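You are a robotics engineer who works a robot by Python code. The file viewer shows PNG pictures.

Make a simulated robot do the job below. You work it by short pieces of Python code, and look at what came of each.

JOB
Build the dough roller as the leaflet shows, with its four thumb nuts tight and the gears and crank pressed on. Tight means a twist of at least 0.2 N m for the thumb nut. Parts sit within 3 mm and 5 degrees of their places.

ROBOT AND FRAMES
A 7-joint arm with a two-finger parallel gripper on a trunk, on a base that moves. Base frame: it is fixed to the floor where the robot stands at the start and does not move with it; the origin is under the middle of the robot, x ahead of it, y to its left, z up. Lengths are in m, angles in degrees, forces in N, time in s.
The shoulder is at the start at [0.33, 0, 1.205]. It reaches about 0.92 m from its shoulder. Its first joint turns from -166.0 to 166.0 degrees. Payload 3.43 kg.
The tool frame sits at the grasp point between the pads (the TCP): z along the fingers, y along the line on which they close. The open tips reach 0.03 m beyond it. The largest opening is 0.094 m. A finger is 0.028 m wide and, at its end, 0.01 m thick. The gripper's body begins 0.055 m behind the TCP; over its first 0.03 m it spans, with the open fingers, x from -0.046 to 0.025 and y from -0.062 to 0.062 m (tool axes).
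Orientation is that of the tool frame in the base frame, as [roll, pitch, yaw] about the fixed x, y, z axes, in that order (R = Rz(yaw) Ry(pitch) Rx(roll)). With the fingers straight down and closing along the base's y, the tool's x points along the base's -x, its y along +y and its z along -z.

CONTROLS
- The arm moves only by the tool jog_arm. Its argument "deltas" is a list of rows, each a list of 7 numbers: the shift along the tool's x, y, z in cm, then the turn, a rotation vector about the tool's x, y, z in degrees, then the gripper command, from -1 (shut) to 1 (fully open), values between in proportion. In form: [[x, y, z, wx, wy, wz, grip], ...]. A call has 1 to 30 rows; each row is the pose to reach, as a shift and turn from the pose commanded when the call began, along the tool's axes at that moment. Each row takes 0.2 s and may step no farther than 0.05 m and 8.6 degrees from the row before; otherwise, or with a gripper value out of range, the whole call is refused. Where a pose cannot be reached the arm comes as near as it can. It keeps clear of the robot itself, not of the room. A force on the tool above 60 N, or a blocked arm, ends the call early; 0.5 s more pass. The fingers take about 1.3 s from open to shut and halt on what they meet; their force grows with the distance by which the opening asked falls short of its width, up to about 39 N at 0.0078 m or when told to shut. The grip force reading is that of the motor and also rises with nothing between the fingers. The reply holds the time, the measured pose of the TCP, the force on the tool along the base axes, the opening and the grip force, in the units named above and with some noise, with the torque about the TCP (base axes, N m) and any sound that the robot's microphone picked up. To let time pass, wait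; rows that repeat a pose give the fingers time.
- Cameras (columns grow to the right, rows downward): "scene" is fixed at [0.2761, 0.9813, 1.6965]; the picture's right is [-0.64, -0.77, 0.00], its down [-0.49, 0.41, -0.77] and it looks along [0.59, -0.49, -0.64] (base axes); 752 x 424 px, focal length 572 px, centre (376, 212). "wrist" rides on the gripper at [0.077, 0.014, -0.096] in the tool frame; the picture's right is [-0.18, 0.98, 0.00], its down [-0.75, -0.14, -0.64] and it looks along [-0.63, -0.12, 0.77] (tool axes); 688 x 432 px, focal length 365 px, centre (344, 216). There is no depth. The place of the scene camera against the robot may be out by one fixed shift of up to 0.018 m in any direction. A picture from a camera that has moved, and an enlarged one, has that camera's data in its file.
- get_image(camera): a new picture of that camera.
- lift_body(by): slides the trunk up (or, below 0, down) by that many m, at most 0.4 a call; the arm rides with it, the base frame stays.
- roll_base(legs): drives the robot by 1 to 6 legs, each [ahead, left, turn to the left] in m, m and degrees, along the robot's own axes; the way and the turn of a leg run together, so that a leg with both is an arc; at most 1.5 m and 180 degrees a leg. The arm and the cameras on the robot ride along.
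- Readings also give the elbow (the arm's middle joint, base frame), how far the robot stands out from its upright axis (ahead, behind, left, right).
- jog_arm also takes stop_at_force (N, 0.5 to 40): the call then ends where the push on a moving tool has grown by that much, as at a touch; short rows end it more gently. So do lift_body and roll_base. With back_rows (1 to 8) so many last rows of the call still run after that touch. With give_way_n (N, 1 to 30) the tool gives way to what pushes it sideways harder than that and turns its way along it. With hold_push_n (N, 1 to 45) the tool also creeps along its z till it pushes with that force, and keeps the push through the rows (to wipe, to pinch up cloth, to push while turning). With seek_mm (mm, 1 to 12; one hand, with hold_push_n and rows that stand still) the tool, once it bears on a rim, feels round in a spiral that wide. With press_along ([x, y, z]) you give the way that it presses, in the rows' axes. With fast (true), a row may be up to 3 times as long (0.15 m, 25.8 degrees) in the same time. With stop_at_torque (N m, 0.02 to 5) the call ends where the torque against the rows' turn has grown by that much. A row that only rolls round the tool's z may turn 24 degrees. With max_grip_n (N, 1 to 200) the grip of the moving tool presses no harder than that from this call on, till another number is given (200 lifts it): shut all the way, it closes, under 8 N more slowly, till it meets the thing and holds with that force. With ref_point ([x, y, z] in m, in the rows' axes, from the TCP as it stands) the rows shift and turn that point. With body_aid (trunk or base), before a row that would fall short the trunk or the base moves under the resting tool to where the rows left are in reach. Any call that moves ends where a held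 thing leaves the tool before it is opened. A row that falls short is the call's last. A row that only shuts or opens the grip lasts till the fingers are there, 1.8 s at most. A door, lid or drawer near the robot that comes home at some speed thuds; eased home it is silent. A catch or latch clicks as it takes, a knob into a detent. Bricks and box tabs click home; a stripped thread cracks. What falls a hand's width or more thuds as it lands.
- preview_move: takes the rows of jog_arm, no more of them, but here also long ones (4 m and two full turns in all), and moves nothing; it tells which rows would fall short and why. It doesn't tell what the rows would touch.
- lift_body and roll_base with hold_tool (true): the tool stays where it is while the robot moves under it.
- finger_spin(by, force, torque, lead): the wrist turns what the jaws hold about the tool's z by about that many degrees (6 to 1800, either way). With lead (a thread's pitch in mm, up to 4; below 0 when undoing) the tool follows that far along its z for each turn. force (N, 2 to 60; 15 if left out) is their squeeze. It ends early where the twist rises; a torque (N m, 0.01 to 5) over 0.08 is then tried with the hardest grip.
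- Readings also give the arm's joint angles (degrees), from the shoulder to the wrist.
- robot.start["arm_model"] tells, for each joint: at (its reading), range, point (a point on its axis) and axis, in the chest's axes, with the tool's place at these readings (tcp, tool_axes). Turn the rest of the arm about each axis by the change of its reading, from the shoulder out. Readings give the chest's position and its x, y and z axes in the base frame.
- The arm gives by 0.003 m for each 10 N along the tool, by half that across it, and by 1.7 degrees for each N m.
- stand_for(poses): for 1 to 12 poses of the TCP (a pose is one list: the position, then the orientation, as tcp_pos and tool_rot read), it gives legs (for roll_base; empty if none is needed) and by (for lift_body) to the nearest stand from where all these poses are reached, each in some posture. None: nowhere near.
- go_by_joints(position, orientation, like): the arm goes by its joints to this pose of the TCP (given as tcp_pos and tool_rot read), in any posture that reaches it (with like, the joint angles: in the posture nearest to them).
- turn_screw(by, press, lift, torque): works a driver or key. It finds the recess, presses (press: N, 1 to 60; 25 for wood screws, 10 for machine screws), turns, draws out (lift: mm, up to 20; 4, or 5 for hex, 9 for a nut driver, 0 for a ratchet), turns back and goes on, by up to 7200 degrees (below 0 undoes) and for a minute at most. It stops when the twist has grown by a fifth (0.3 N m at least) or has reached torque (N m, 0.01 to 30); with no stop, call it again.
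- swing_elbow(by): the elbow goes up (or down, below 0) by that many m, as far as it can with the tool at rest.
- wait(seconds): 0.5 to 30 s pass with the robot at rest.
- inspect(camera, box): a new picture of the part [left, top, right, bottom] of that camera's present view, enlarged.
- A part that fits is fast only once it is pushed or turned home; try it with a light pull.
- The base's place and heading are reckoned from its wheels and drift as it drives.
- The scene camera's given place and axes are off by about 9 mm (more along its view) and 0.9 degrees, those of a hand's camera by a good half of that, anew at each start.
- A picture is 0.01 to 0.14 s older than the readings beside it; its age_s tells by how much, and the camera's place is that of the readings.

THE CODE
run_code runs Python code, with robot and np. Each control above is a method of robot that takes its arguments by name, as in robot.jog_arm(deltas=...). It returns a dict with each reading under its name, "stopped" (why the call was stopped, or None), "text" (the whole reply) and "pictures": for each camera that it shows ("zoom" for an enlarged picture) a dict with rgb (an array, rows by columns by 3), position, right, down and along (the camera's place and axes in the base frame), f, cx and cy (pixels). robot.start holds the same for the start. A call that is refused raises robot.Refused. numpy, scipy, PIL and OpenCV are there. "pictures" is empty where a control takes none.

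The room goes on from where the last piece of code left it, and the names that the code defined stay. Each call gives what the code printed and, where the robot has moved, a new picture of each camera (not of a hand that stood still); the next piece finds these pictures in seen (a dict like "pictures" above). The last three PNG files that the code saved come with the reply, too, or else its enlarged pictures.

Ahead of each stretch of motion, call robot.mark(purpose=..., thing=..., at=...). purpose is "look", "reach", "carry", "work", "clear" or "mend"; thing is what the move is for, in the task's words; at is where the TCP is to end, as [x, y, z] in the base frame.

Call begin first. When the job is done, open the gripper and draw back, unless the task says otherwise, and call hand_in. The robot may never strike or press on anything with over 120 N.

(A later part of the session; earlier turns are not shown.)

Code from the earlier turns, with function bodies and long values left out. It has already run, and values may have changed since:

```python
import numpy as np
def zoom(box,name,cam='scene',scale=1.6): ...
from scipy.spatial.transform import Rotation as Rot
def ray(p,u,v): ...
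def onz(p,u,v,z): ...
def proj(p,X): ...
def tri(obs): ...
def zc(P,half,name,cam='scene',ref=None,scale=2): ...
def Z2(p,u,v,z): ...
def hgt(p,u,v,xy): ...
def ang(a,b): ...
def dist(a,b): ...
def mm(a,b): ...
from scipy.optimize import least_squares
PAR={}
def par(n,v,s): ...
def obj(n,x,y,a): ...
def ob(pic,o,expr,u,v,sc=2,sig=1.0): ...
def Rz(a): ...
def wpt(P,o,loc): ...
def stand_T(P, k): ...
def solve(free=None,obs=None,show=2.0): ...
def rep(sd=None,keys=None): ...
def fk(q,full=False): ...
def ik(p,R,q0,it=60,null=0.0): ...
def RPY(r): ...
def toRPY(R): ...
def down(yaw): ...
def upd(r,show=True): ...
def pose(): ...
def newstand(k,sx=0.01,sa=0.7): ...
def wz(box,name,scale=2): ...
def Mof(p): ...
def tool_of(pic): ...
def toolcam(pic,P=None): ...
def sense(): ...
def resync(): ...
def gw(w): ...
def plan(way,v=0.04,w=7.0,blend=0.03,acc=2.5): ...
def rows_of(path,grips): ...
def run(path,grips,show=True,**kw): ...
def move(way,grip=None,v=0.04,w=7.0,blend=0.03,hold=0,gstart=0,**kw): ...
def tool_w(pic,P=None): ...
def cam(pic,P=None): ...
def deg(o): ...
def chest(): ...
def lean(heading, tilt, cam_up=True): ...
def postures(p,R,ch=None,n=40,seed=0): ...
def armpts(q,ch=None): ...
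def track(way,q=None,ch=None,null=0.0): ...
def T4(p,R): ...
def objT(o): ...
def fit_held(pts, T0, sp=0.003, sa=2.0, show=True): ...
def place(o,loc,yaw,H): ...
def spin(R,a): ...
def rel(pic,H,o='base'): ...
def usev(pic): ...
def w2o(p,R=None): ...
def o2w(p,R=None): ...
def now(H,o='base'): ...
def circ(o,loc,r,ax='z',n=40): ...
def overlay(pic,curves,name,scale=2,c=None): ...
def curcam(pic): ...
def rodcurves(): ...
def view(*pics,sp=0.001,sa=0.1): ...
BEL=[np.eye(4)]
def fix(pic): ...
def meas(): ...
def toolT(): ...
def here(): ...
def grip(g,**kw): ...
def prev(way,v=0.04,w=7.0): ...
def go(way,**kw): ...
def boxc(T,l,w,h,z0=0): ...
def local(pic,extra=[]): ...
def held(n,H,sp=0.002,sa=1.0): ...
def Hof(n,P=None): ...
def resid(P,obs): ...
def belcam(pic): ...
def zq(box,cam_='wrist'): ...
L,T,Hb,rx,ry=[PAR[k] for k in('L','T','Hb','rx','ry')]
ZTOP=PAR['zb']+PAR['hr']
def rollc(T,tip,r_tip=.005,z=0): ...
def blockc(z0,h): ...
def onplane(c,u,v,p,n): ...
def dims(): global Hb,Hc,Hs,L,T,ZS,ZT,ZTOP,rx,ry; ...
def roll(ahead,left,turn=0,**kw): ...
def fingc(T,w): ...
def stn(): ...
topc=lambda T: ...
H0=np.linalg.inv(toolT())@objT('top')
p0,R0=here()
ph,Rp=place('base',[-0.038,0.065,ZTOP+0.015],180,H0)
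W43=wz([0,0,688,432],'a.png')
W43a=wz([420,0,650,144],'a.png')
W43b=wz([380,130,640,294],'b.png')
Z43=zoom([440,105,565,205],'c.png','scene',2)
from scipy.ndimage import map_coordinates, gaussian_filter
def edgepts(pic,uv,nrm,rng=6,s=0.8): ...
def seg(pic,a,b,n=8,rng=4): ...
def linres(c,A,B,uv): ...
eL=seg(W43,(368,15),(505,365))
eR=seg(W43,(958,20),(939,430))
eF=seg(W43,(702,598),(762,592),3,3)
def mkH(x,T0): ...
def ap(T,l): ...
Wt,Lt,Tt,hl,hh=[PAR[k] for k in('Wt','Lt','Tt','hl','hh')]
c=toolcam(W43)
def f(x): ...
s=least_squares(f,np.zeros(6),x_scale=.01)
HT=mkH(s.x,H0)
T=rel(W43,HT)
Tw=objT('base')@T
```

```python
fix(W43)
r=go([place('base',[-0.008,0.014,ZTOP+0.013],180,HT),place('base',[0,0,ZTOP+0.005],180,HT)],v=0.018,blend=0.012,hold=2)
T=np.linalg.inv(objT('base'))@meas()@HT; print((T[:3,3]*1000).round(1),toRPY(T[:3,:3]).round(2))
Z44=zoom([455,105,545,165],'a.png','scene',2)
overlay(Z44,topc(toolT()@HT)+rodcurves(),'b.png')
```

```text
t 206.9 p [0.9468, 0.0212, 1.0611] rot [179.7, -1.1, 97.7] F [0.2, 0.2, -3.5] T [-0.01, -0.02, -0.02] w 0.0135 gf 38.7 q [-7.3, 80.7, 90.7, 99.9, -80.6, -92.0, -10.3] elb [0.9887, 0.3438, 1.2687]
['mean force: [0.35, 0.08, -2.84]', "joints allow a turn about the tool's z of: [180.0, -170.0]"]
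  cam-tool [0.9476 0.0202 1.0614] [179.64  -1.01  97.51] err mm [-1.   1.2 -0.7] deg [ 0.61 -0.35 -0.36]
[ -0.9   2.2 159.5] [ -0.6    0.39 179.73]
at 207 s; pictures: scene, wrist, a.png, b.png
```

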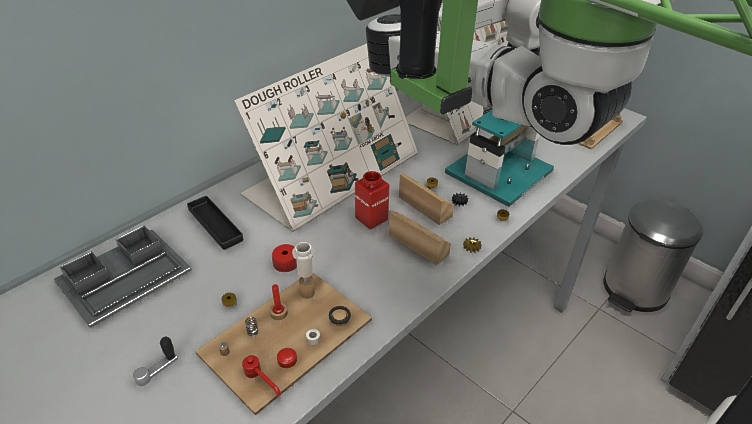

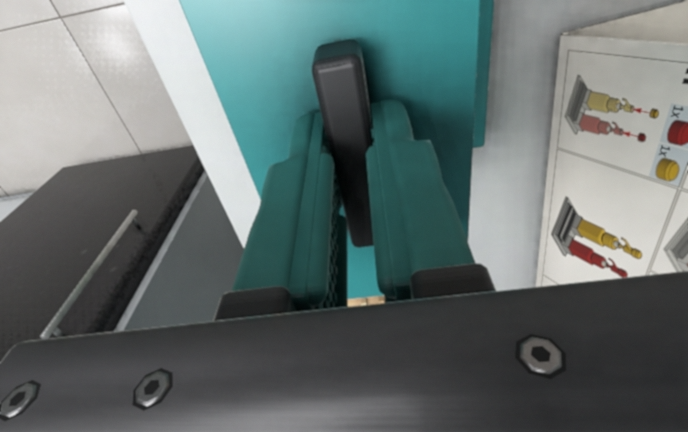

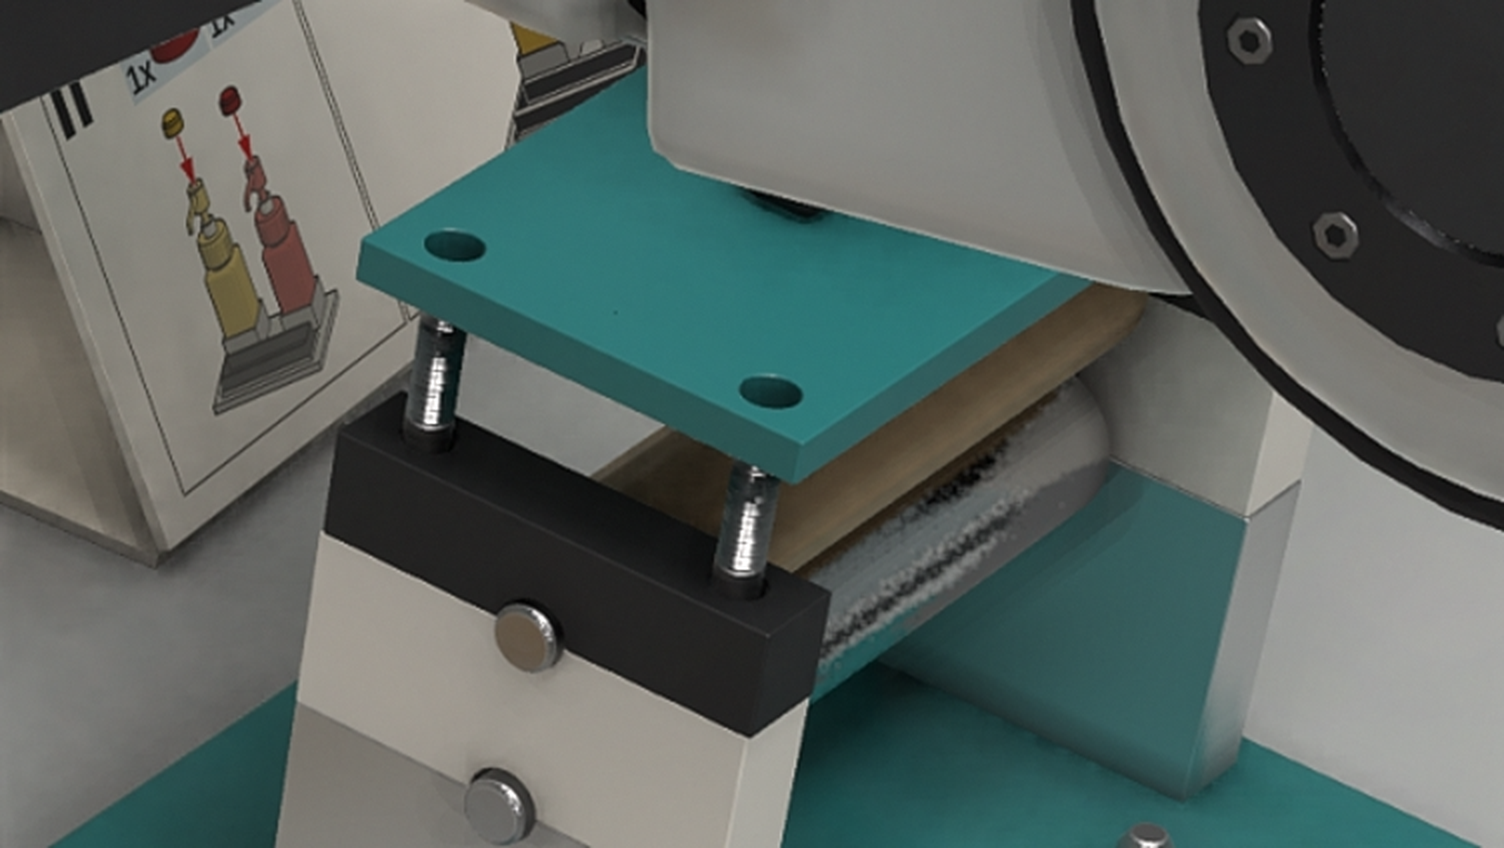

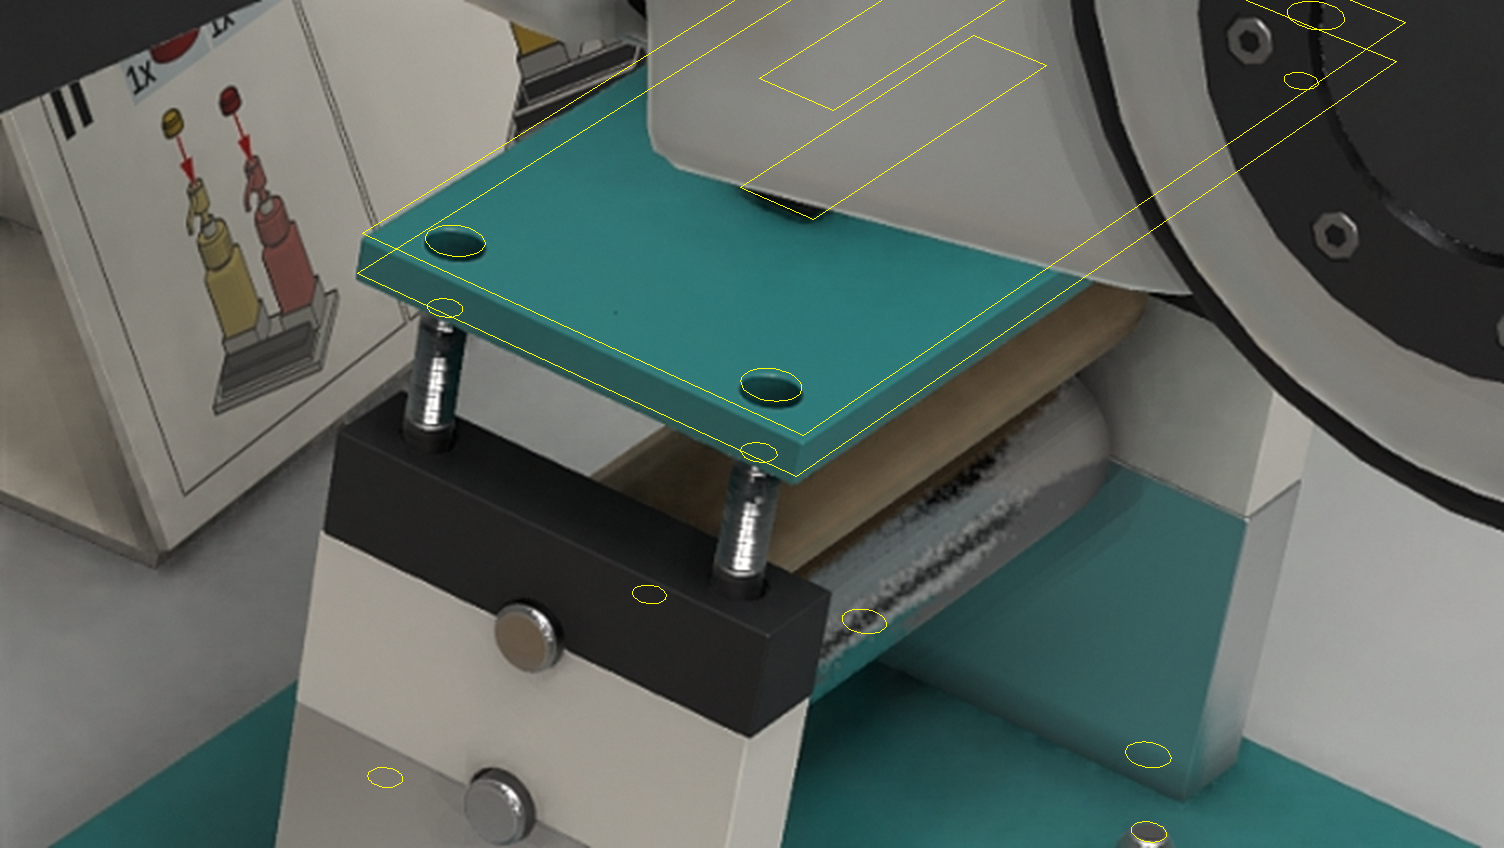

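```python
W44=wz([440,10,650,170],'a.png')
print(proj(belcam(W44),wpt(PAR,'base',[PAR['bx'],-PAR['by'],PAR['zb']]))*2)
LFc=onz(cam(W43a),1051/2,582/2,PAR['ZT']+0.002); print(LFc, proj(belcam(W44),LFc)*2)
```

```text
[358.3155 727.0028]
[1.0978 0.0083 0.8636] [779.9905 122.6912]
at 207 s; pictures: a.png
```

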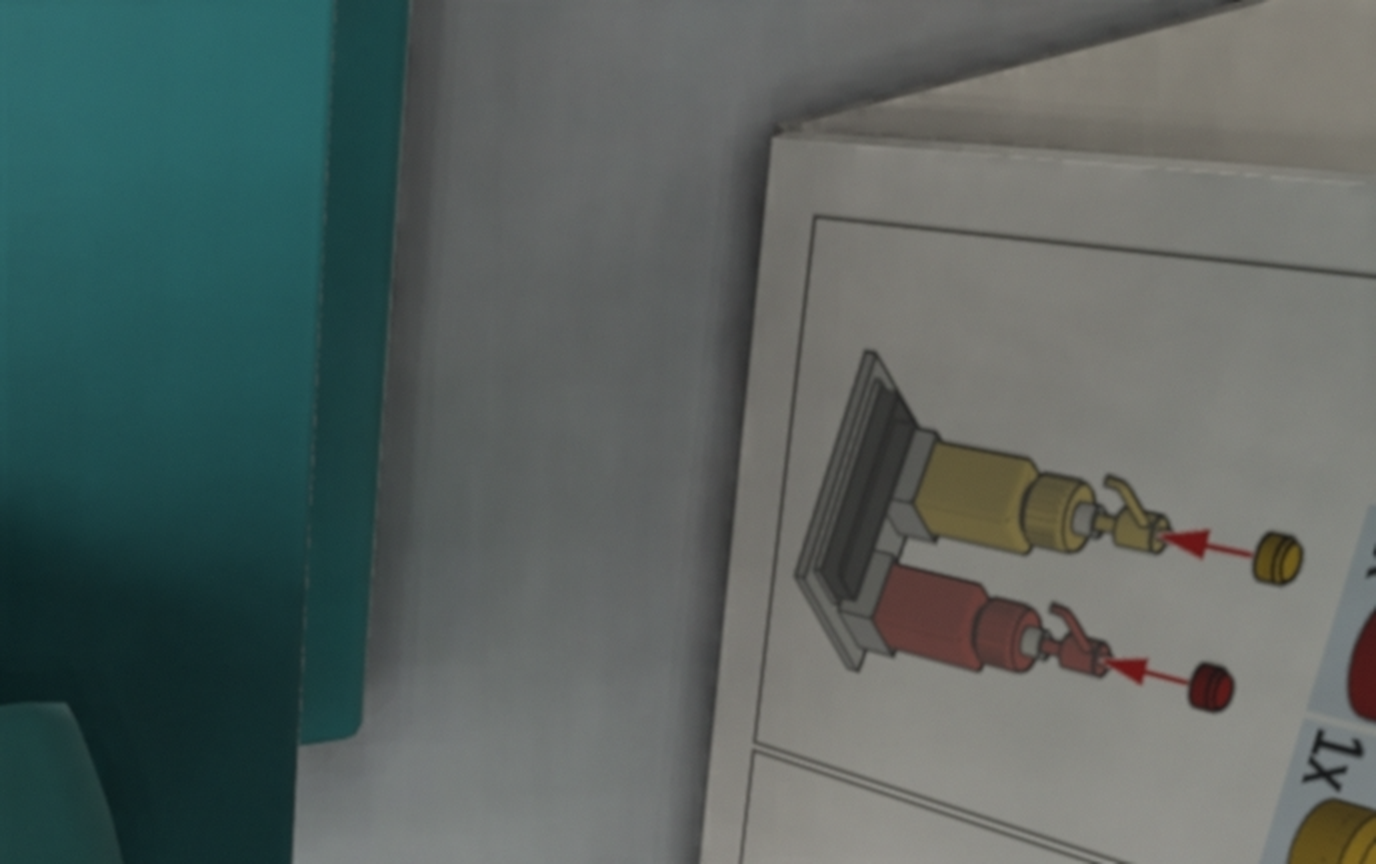

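```python
def camT(T,pic):
    c=toolcam(pic);R=T[:3,:3]
    return dict(position=T[:3,3]+R@c['position'],right=R@c['right'],down=R@c['down'],along=R@c['along'],f=pic['f'],cx=pic['cx'],cy=pic['cy'])
def fuse(fn,T0=None,sp=0.001,sa=0.12):
    T0=meas() if T0 is None else T0
    s=least_squares(lambda x:np.concatenate([np.ravel(r) for r in fn(mkH(x,T0))]+[x[:3]/sp,x[3:]/np.radians(sa)]),np.zeros(6),x_scale=.01)
    print('fuse',(s.x[:3]*1000).round(1),np.degrees(s.x[3:]).round(2),s.fun[:-6].round(1)); return mkH(s.x,T0)
def inb(T,H=np.eye(4),o='base'):
    X=np.linalg.inv(objT(o))@T@H; print('in',o,(X[:3,3]*1000).round(1),toRPY(X[:3,:3]).round(2)); return X
BC=onz(cam(W43b),753/2,298/2,PAR['ZT']+PAR['zb'])
def fn(T):
    c=camT(T,W44); cs=cam(Z44)
    return [(proj(c,BC)-np.array([361,736])/2)/1.0,(proj(c,LFc)-np.array([776,135])/2)/1.5,
      (proj(cs,ap(T@HT,[rx,-ry,Tt]))-np.array([771,391])/2)/1.0,(proj(cs,ap(T@HT,[-rx,-ry,Tt]))-np.array([455,245.5])/2)/1.0]
T=fuse(fn); inb(T,HT);
```

```text
fuse [ 0.2 -1.3 -0.3] [-0.03 -0.04  0.02] [ 0.4 -0.9  0.1  1.2 -0.5  0.3  0.1 -0.5]
in base [ -0.8   0.9 159.1] [ -0.57   0.43 179.75]
at 207 s; pictures: none, as the robot has not moved
```

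```python
BEL[0]=T
r=go([place('base',[0,0,ZTOP+0.0015],180,HT),place('base',[0,0,0.1385],180,HT)],v=0.004,blend=0.001,stop_at_force=8)
inb(BEL[0],HT); inb(meas(),HT)
Z45=zoom([455,105,545,165],'a.png','scene',2)
```

```text
t 208.9 p [0.9483, 0.0223, 1.0409] rot [180.0, -0.3, 97.7] F [0.3, 1.0, -2.6] T [0.03, 0.01, -0.03] w 0.0135 gf 39.0 q [-8.0, 78.7, 91.9, 99.6, -78.6, -90.4, -9.5] elb [0.9883, 0.3491, 1.2553]
["joints allow a turn about the tool's z of: [180.0, -170.0]"]
  cam-tool [0.9483 0.0201 1.0418] [-179.94   -0.07   97.6 ] err mm [-0.3  1.   1.5] deg [-0.38 -0.06 -0.27]
in base [  0.   -0.  138.5] [  0.   0. 180.]
in base [  0.1   1.9 139.6] [  0.27   0.04 179.78]
at 209 s; pictures: scene, wrist, a.png
```

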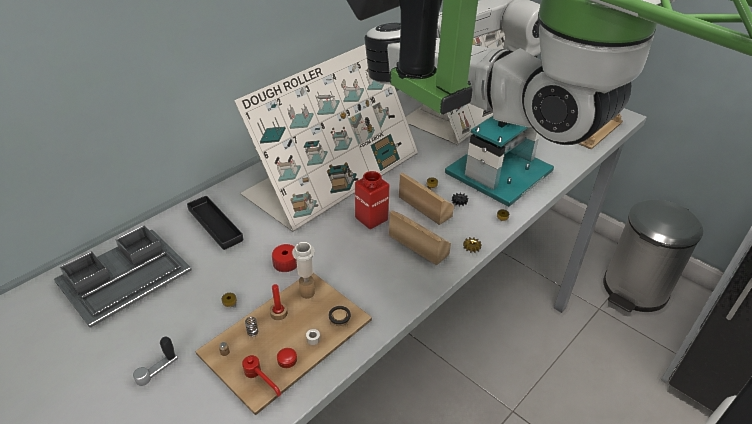

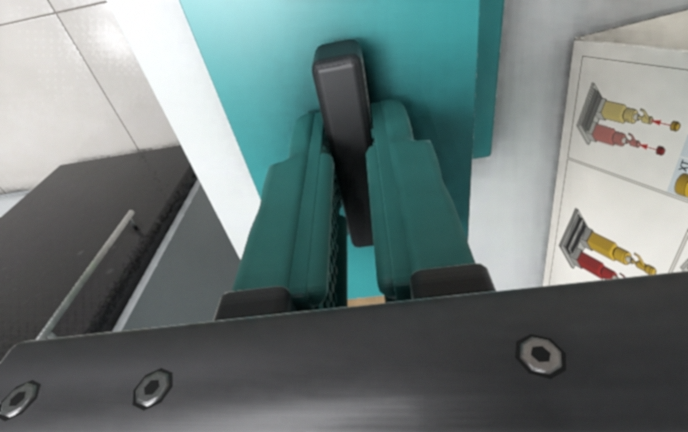

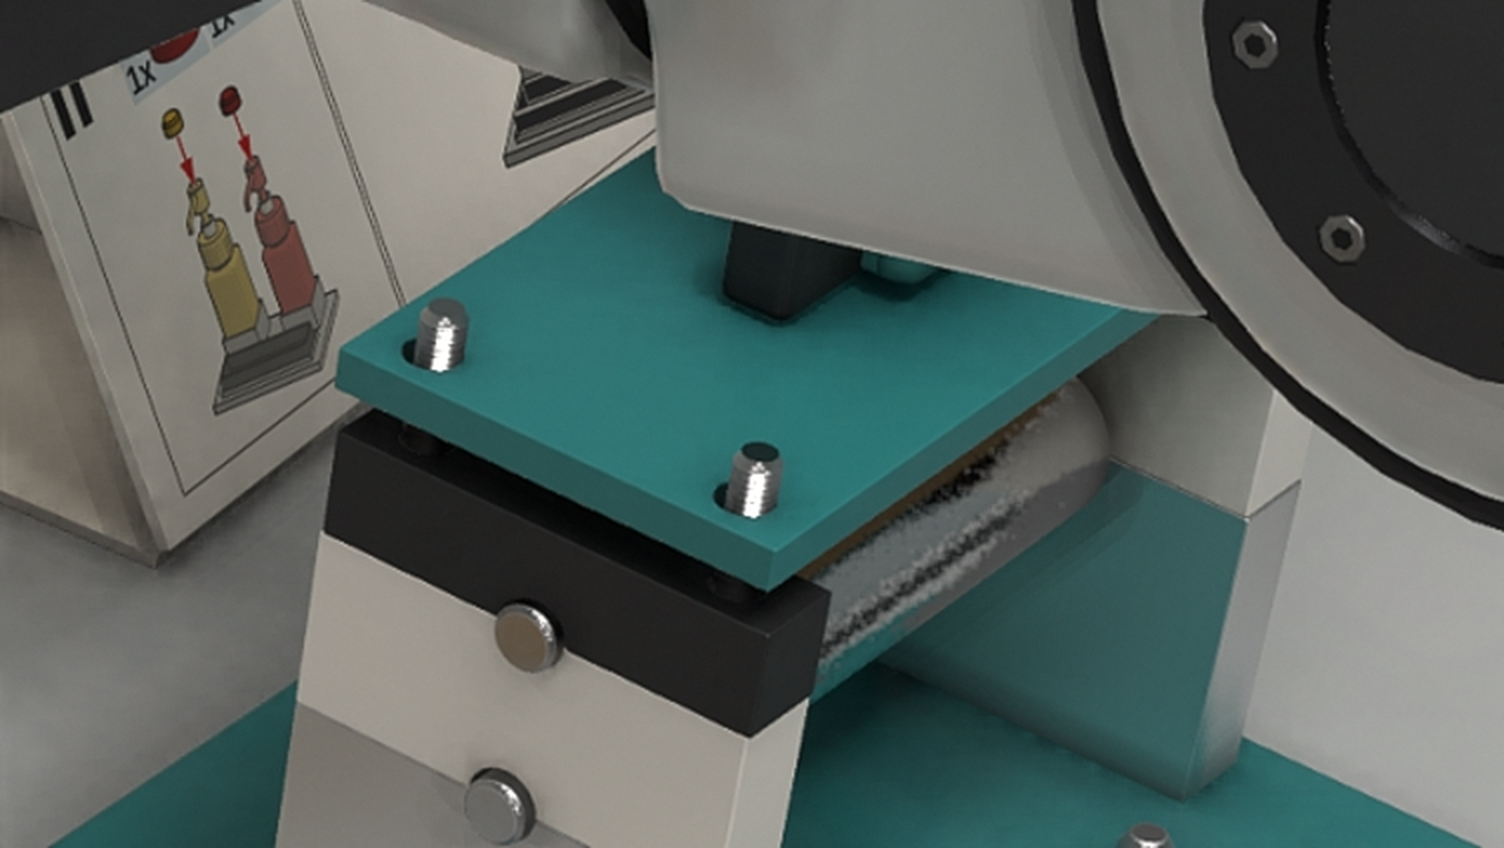

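```python
r=go([place('base',[-0.0003,-0.0007,0.1265],180,HT)],v=0.004,stop_at_force=14,hold=1)
inb(BEL[0],HT); inb(meas(),HT)
Z45=zoom([455,105,545,165],'a.png','scene',2)
```

```text
STOPPED: stopped in row 5: the force on the tool changed by as much as was asked; the commanded pose now lies on the row's line, as far along as the tool got
t 210.4 p [0.9481, 0.0212, 1.0377] rot [-180.0, -0.3, 97.6] F [-0.4, -1.1, -2.0] T [0.1, 0.03, -0.06] w 0.0135 gf 39.7 q [-8.0, 78.3, 91.9, 99.3, -78.2, -90.3, -9.3] elb [0.9834, 0.3486, 1.2492]
["joints allow a turn about the tool's z of: [180.0, -170.0]", "stopped in row 5: the force on the tool changed by as much as was asked; the commanded pose now lies on the row's line, as far along as the tool got"]
  cam-tool [0.9488 0.0207 1.0391] [-179.91   -0.15   97.67] err mm [0. 0. 0.] deg [0. 0. 0.]
in base [ -0.   -0.1 136.8] [   0.    0. -180.]
in base [  0.2   1.7 136.6] [  0.23   0.02 179.77]
at 210 s; pictures: scene, wrist, a.png
```

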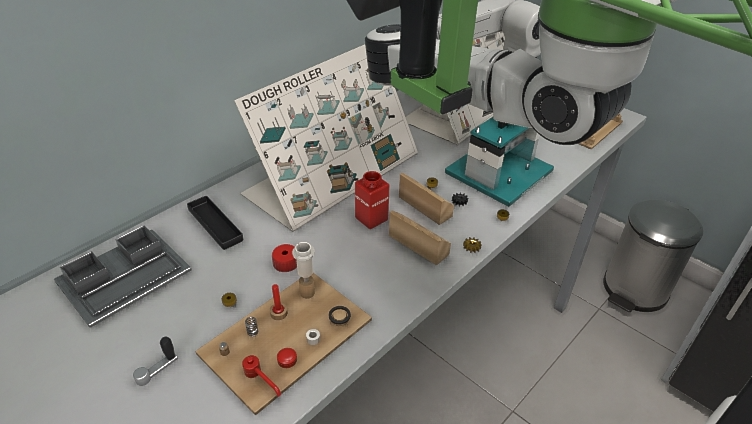

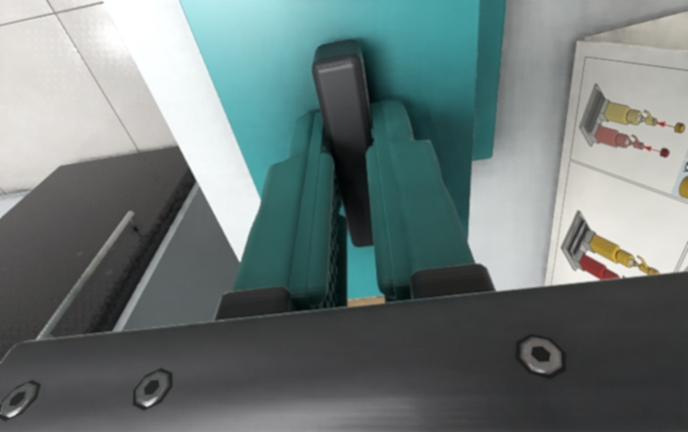

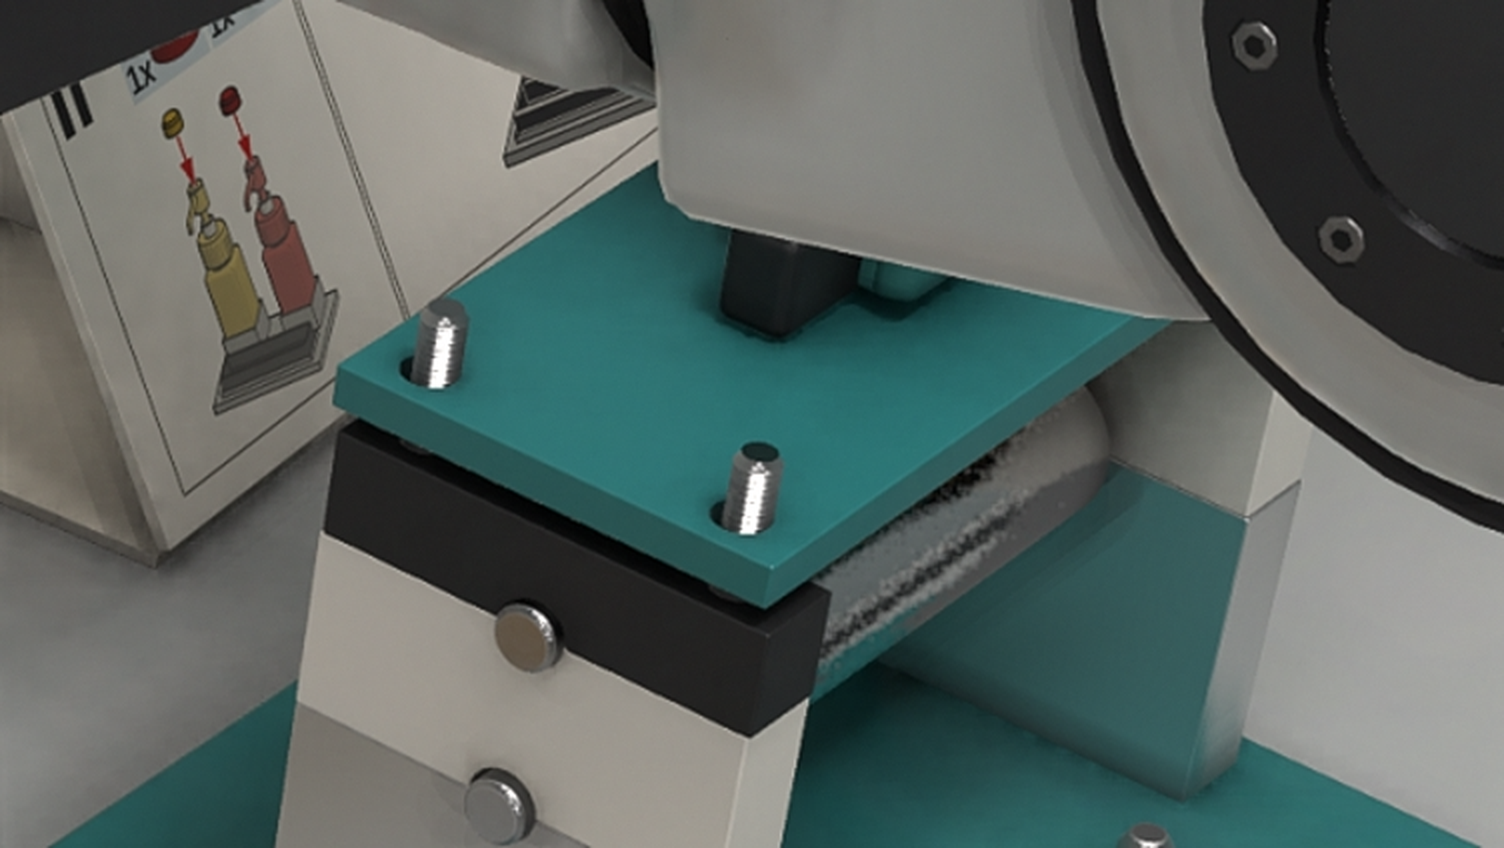

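```python
r=go([place('base',[-0.0007,-0.0008,0.1365],180,HT),place('base',[-0.0007,-0.0008,0.1265],180,HT)],v=0.003,blend=0.0005,stop_at_force=18,hold=1)
inb(BEL[0],HT); inb(meas(),HT)
Z45=zoom([455,105,545,165],'a.png','scene',2)
```

```text
t 211.9 p [0.9475, 0.0202, 1.0332] rot [-180.0, -0.3, 97.6] F [-0.6, 1.2, 12.9] T [0.04, -0.05, 0.0] w 0.0135 gf 39.4 q [-7.8, 77.8, 92.1, 98.9, -77.7, -90.1, -9.1] elb [0.9849, 0.35, 1.246]
["joints allow a turn about the tool's z of: [180.0, -170.0]"]
  cam-tool [0.9489 0.0195 1.0333] [-179.93   -0.24   97.64] err mm [1.  1.3 5. ] deg [-0.21 -0.02 -0.22]
in base [ -0.7  -0.8 126.5] [  0.   0. 180.]
in base [ -0.2   0.7 131.5] [  0.18   0.03 179.75]
at 212 s; pictures: scene, wrist, a.png
```

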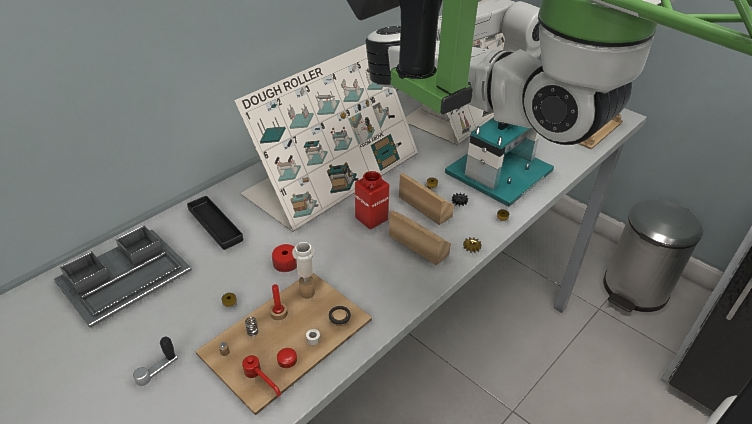

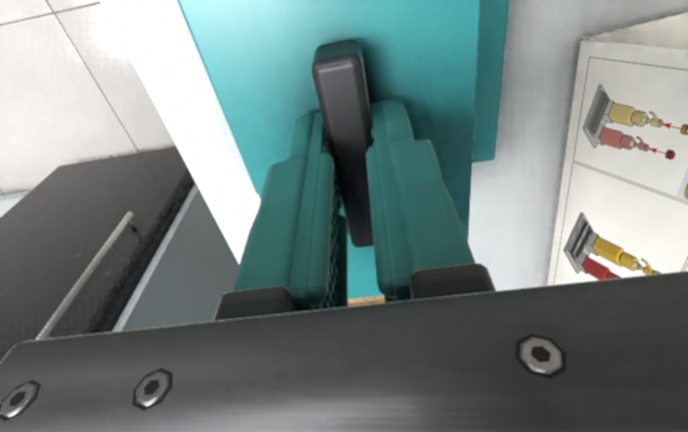

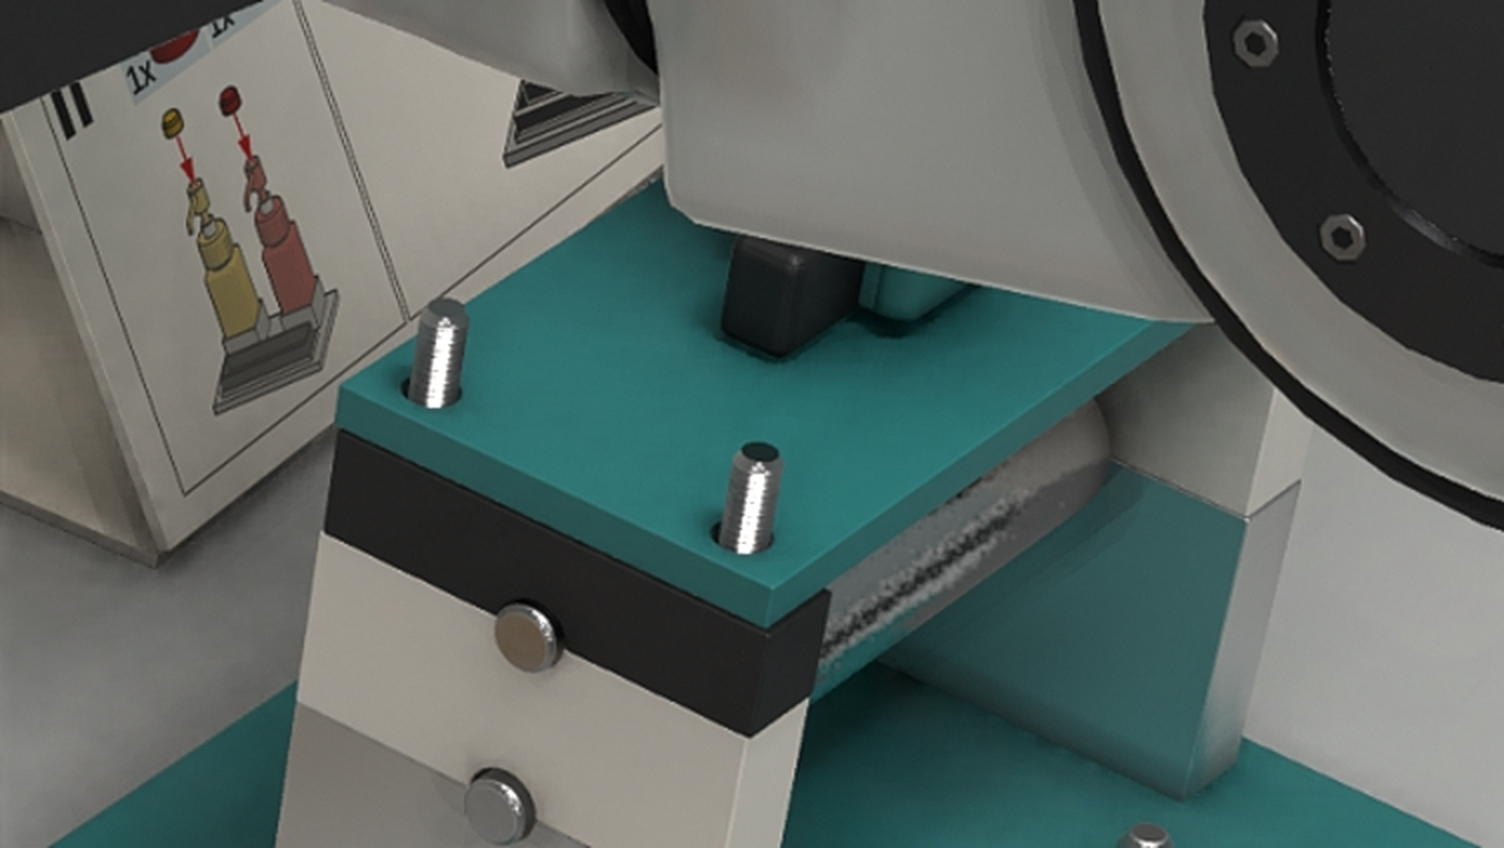

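```python
p0,R0=here()
robot.mark(purpose='clear',thing='top plate',at=[float(x) for x in p0+[0,0,.04]])
go([(p0+[0,0,0.004],R0)],v=0.004,grip=gw(0.05),gstart=0.5,hold=2)
p0,R0=here(); pn=wpt(PAR,'n1',[0,0,0]); Rn=down(97)
robot.mark(purpose='reach',thing='thumb nut',at=[float(x) for x in pn+[0,0,.034]])
r=go([(p0+[0,0,0.045],R0),(np.r_[pn[:2]+[0,0.005],1.07],Rn),(np.r_[pn[:2],0.935],Rn)],v=0.035,blend=0.025,hold=2)
W46=wz([0,0,688,432],'a.png')
nutc=lambda T:[(circ(T,[0,0,PAR['Hn']],.01325),'red'),(circ(T,[0,0,PAR['Hn']],.004),'red'),(circ(T,[0,0,0.004],.01325),'red')]
overlay(W46,nutc(objT('n1'))+boxc(objT('base'),2*PAR['bx'],2*PAR['by'],PAR['zb'])+rodcurves(),'b.png',c=belcam(W46))
```

```text
t 213.8 p [0.9478, 0.0203, 1.0295] rot [-180.0, -0.3, 97.6] F [-0.7, 0.2, -0.2] T [0.0, -0.03, -0.02] w 0.0496 gf 0.1 q [-7.7, 77.7, 92.2, 98.9, -77.5, -90.1, -9.2] elb [0.9853, 0.3466, 1.2466]
['mean force: [-0.17, -0.06, -0.25]', "joints allow a turn about the tool's z of: [180.0, -170.0]"]
  cam-tool [0.9481 0.0192 1.0311] [-179.99   -0.29   97.65] err mm [ 0.1  1.1 -1.2] deg [-0.16 -0.07 -0.22]
t 216.9 p [1.0127, 0.1903, 0.9325] rot [-179.8, 0.2, 97.6] F [-0.1, 0.2, 0.1] T [-0.04, 0.04, 0.01] w 0.0496 gf 0.0 q [-34.8, 70.9, 102.5, 100.8, -68.9, -81.9, 12.8] elb [0.9296, 0.5019, 1.1967]
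['mean force: [-0.2, 0.09, -0.26]', "joints allow a turn about the tool's z of: [160.0, -210.0]"]
  cam-tool [1.013  0.1894 0.9343] [-179.8     0.29   97.62] err mm [ 1.3  2.2 -0.2] deg [-0.3   0.01  0.1 ]
at 217 s; pictures: scene, wrist, a.png, b.png
```

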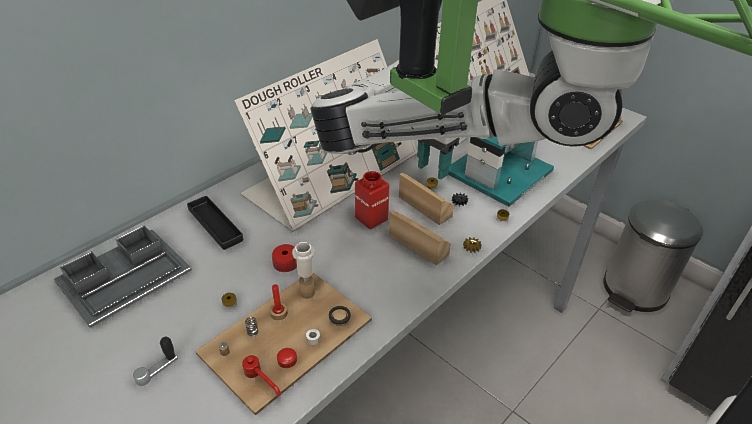

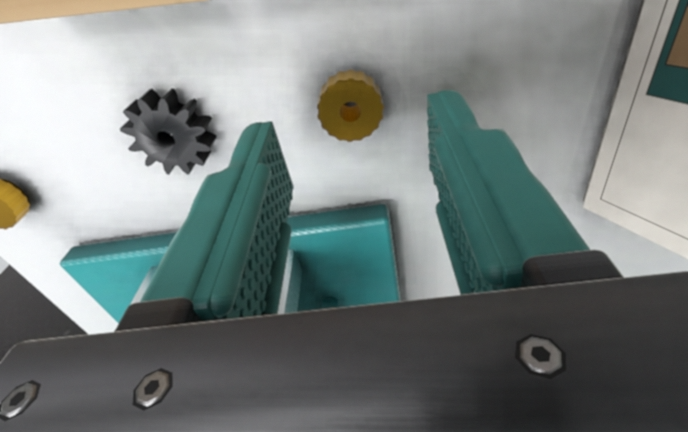

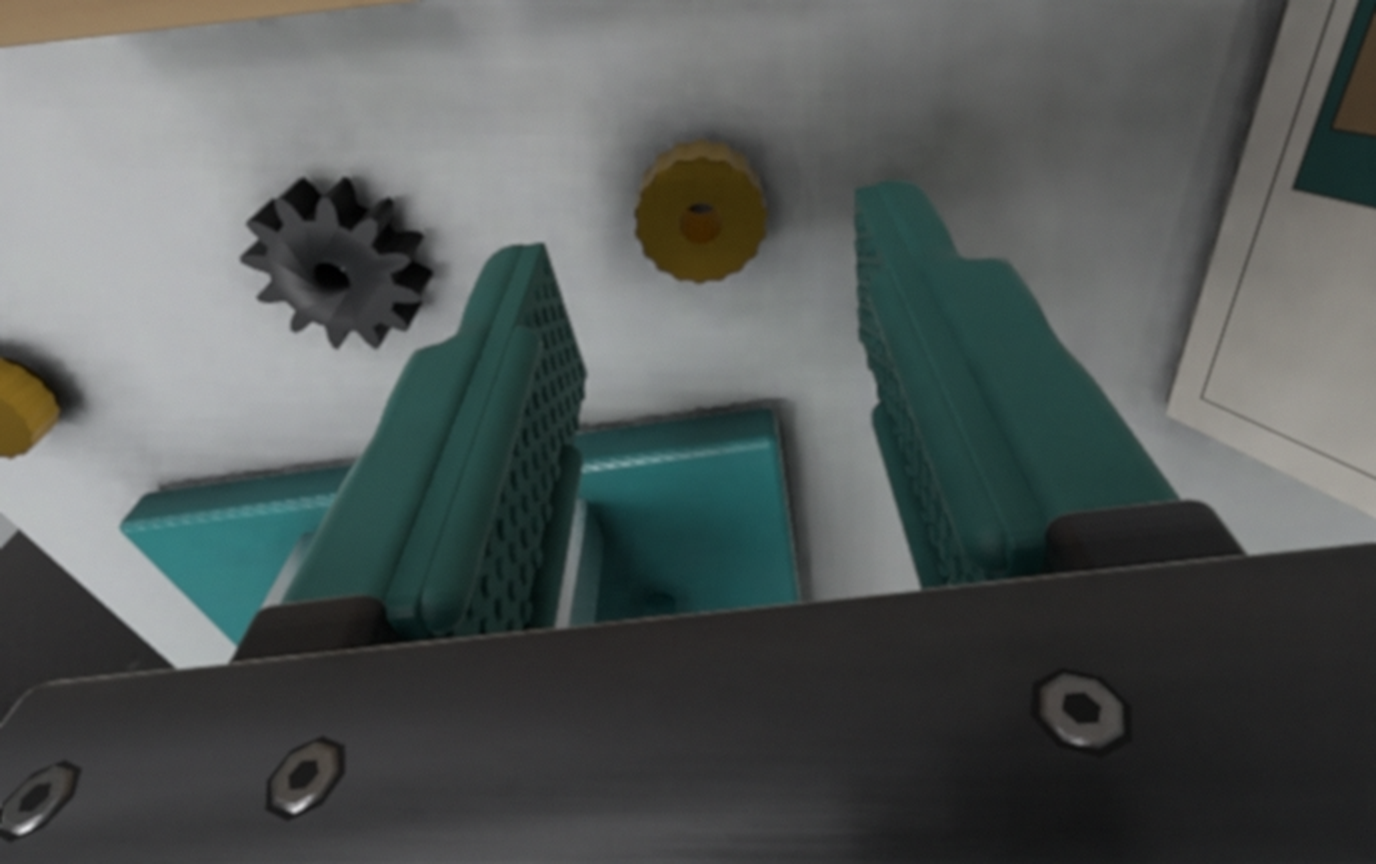

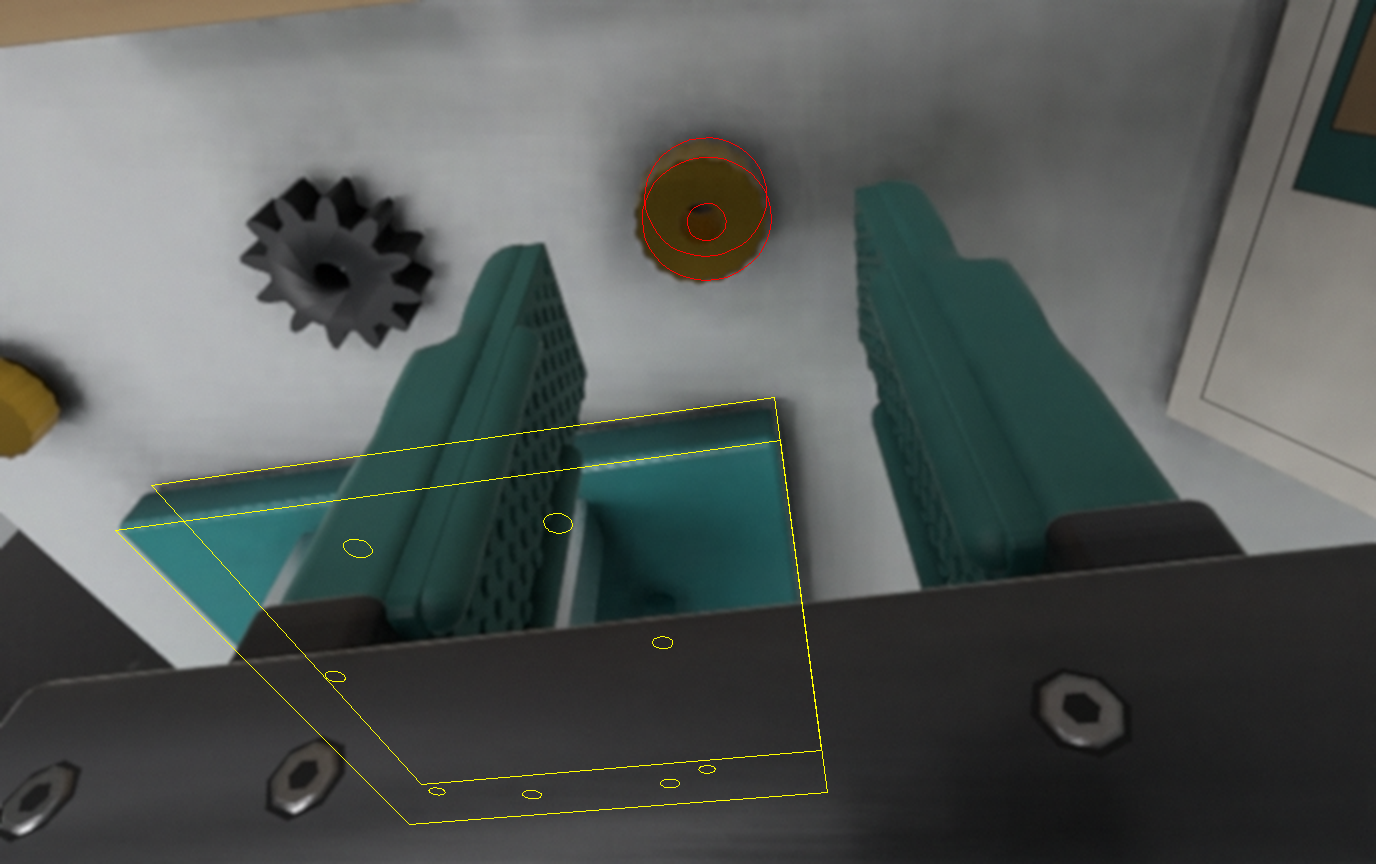

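```python
W46a=wz([285,60,420,145],'a.png'); W46b=wz([100,80,245,180],'b.png'); Z46=zoom([405,150,495,210],'c.png','scene',2)
```

```text
at 217 s; pictures: a.png, b.png, c.png
```

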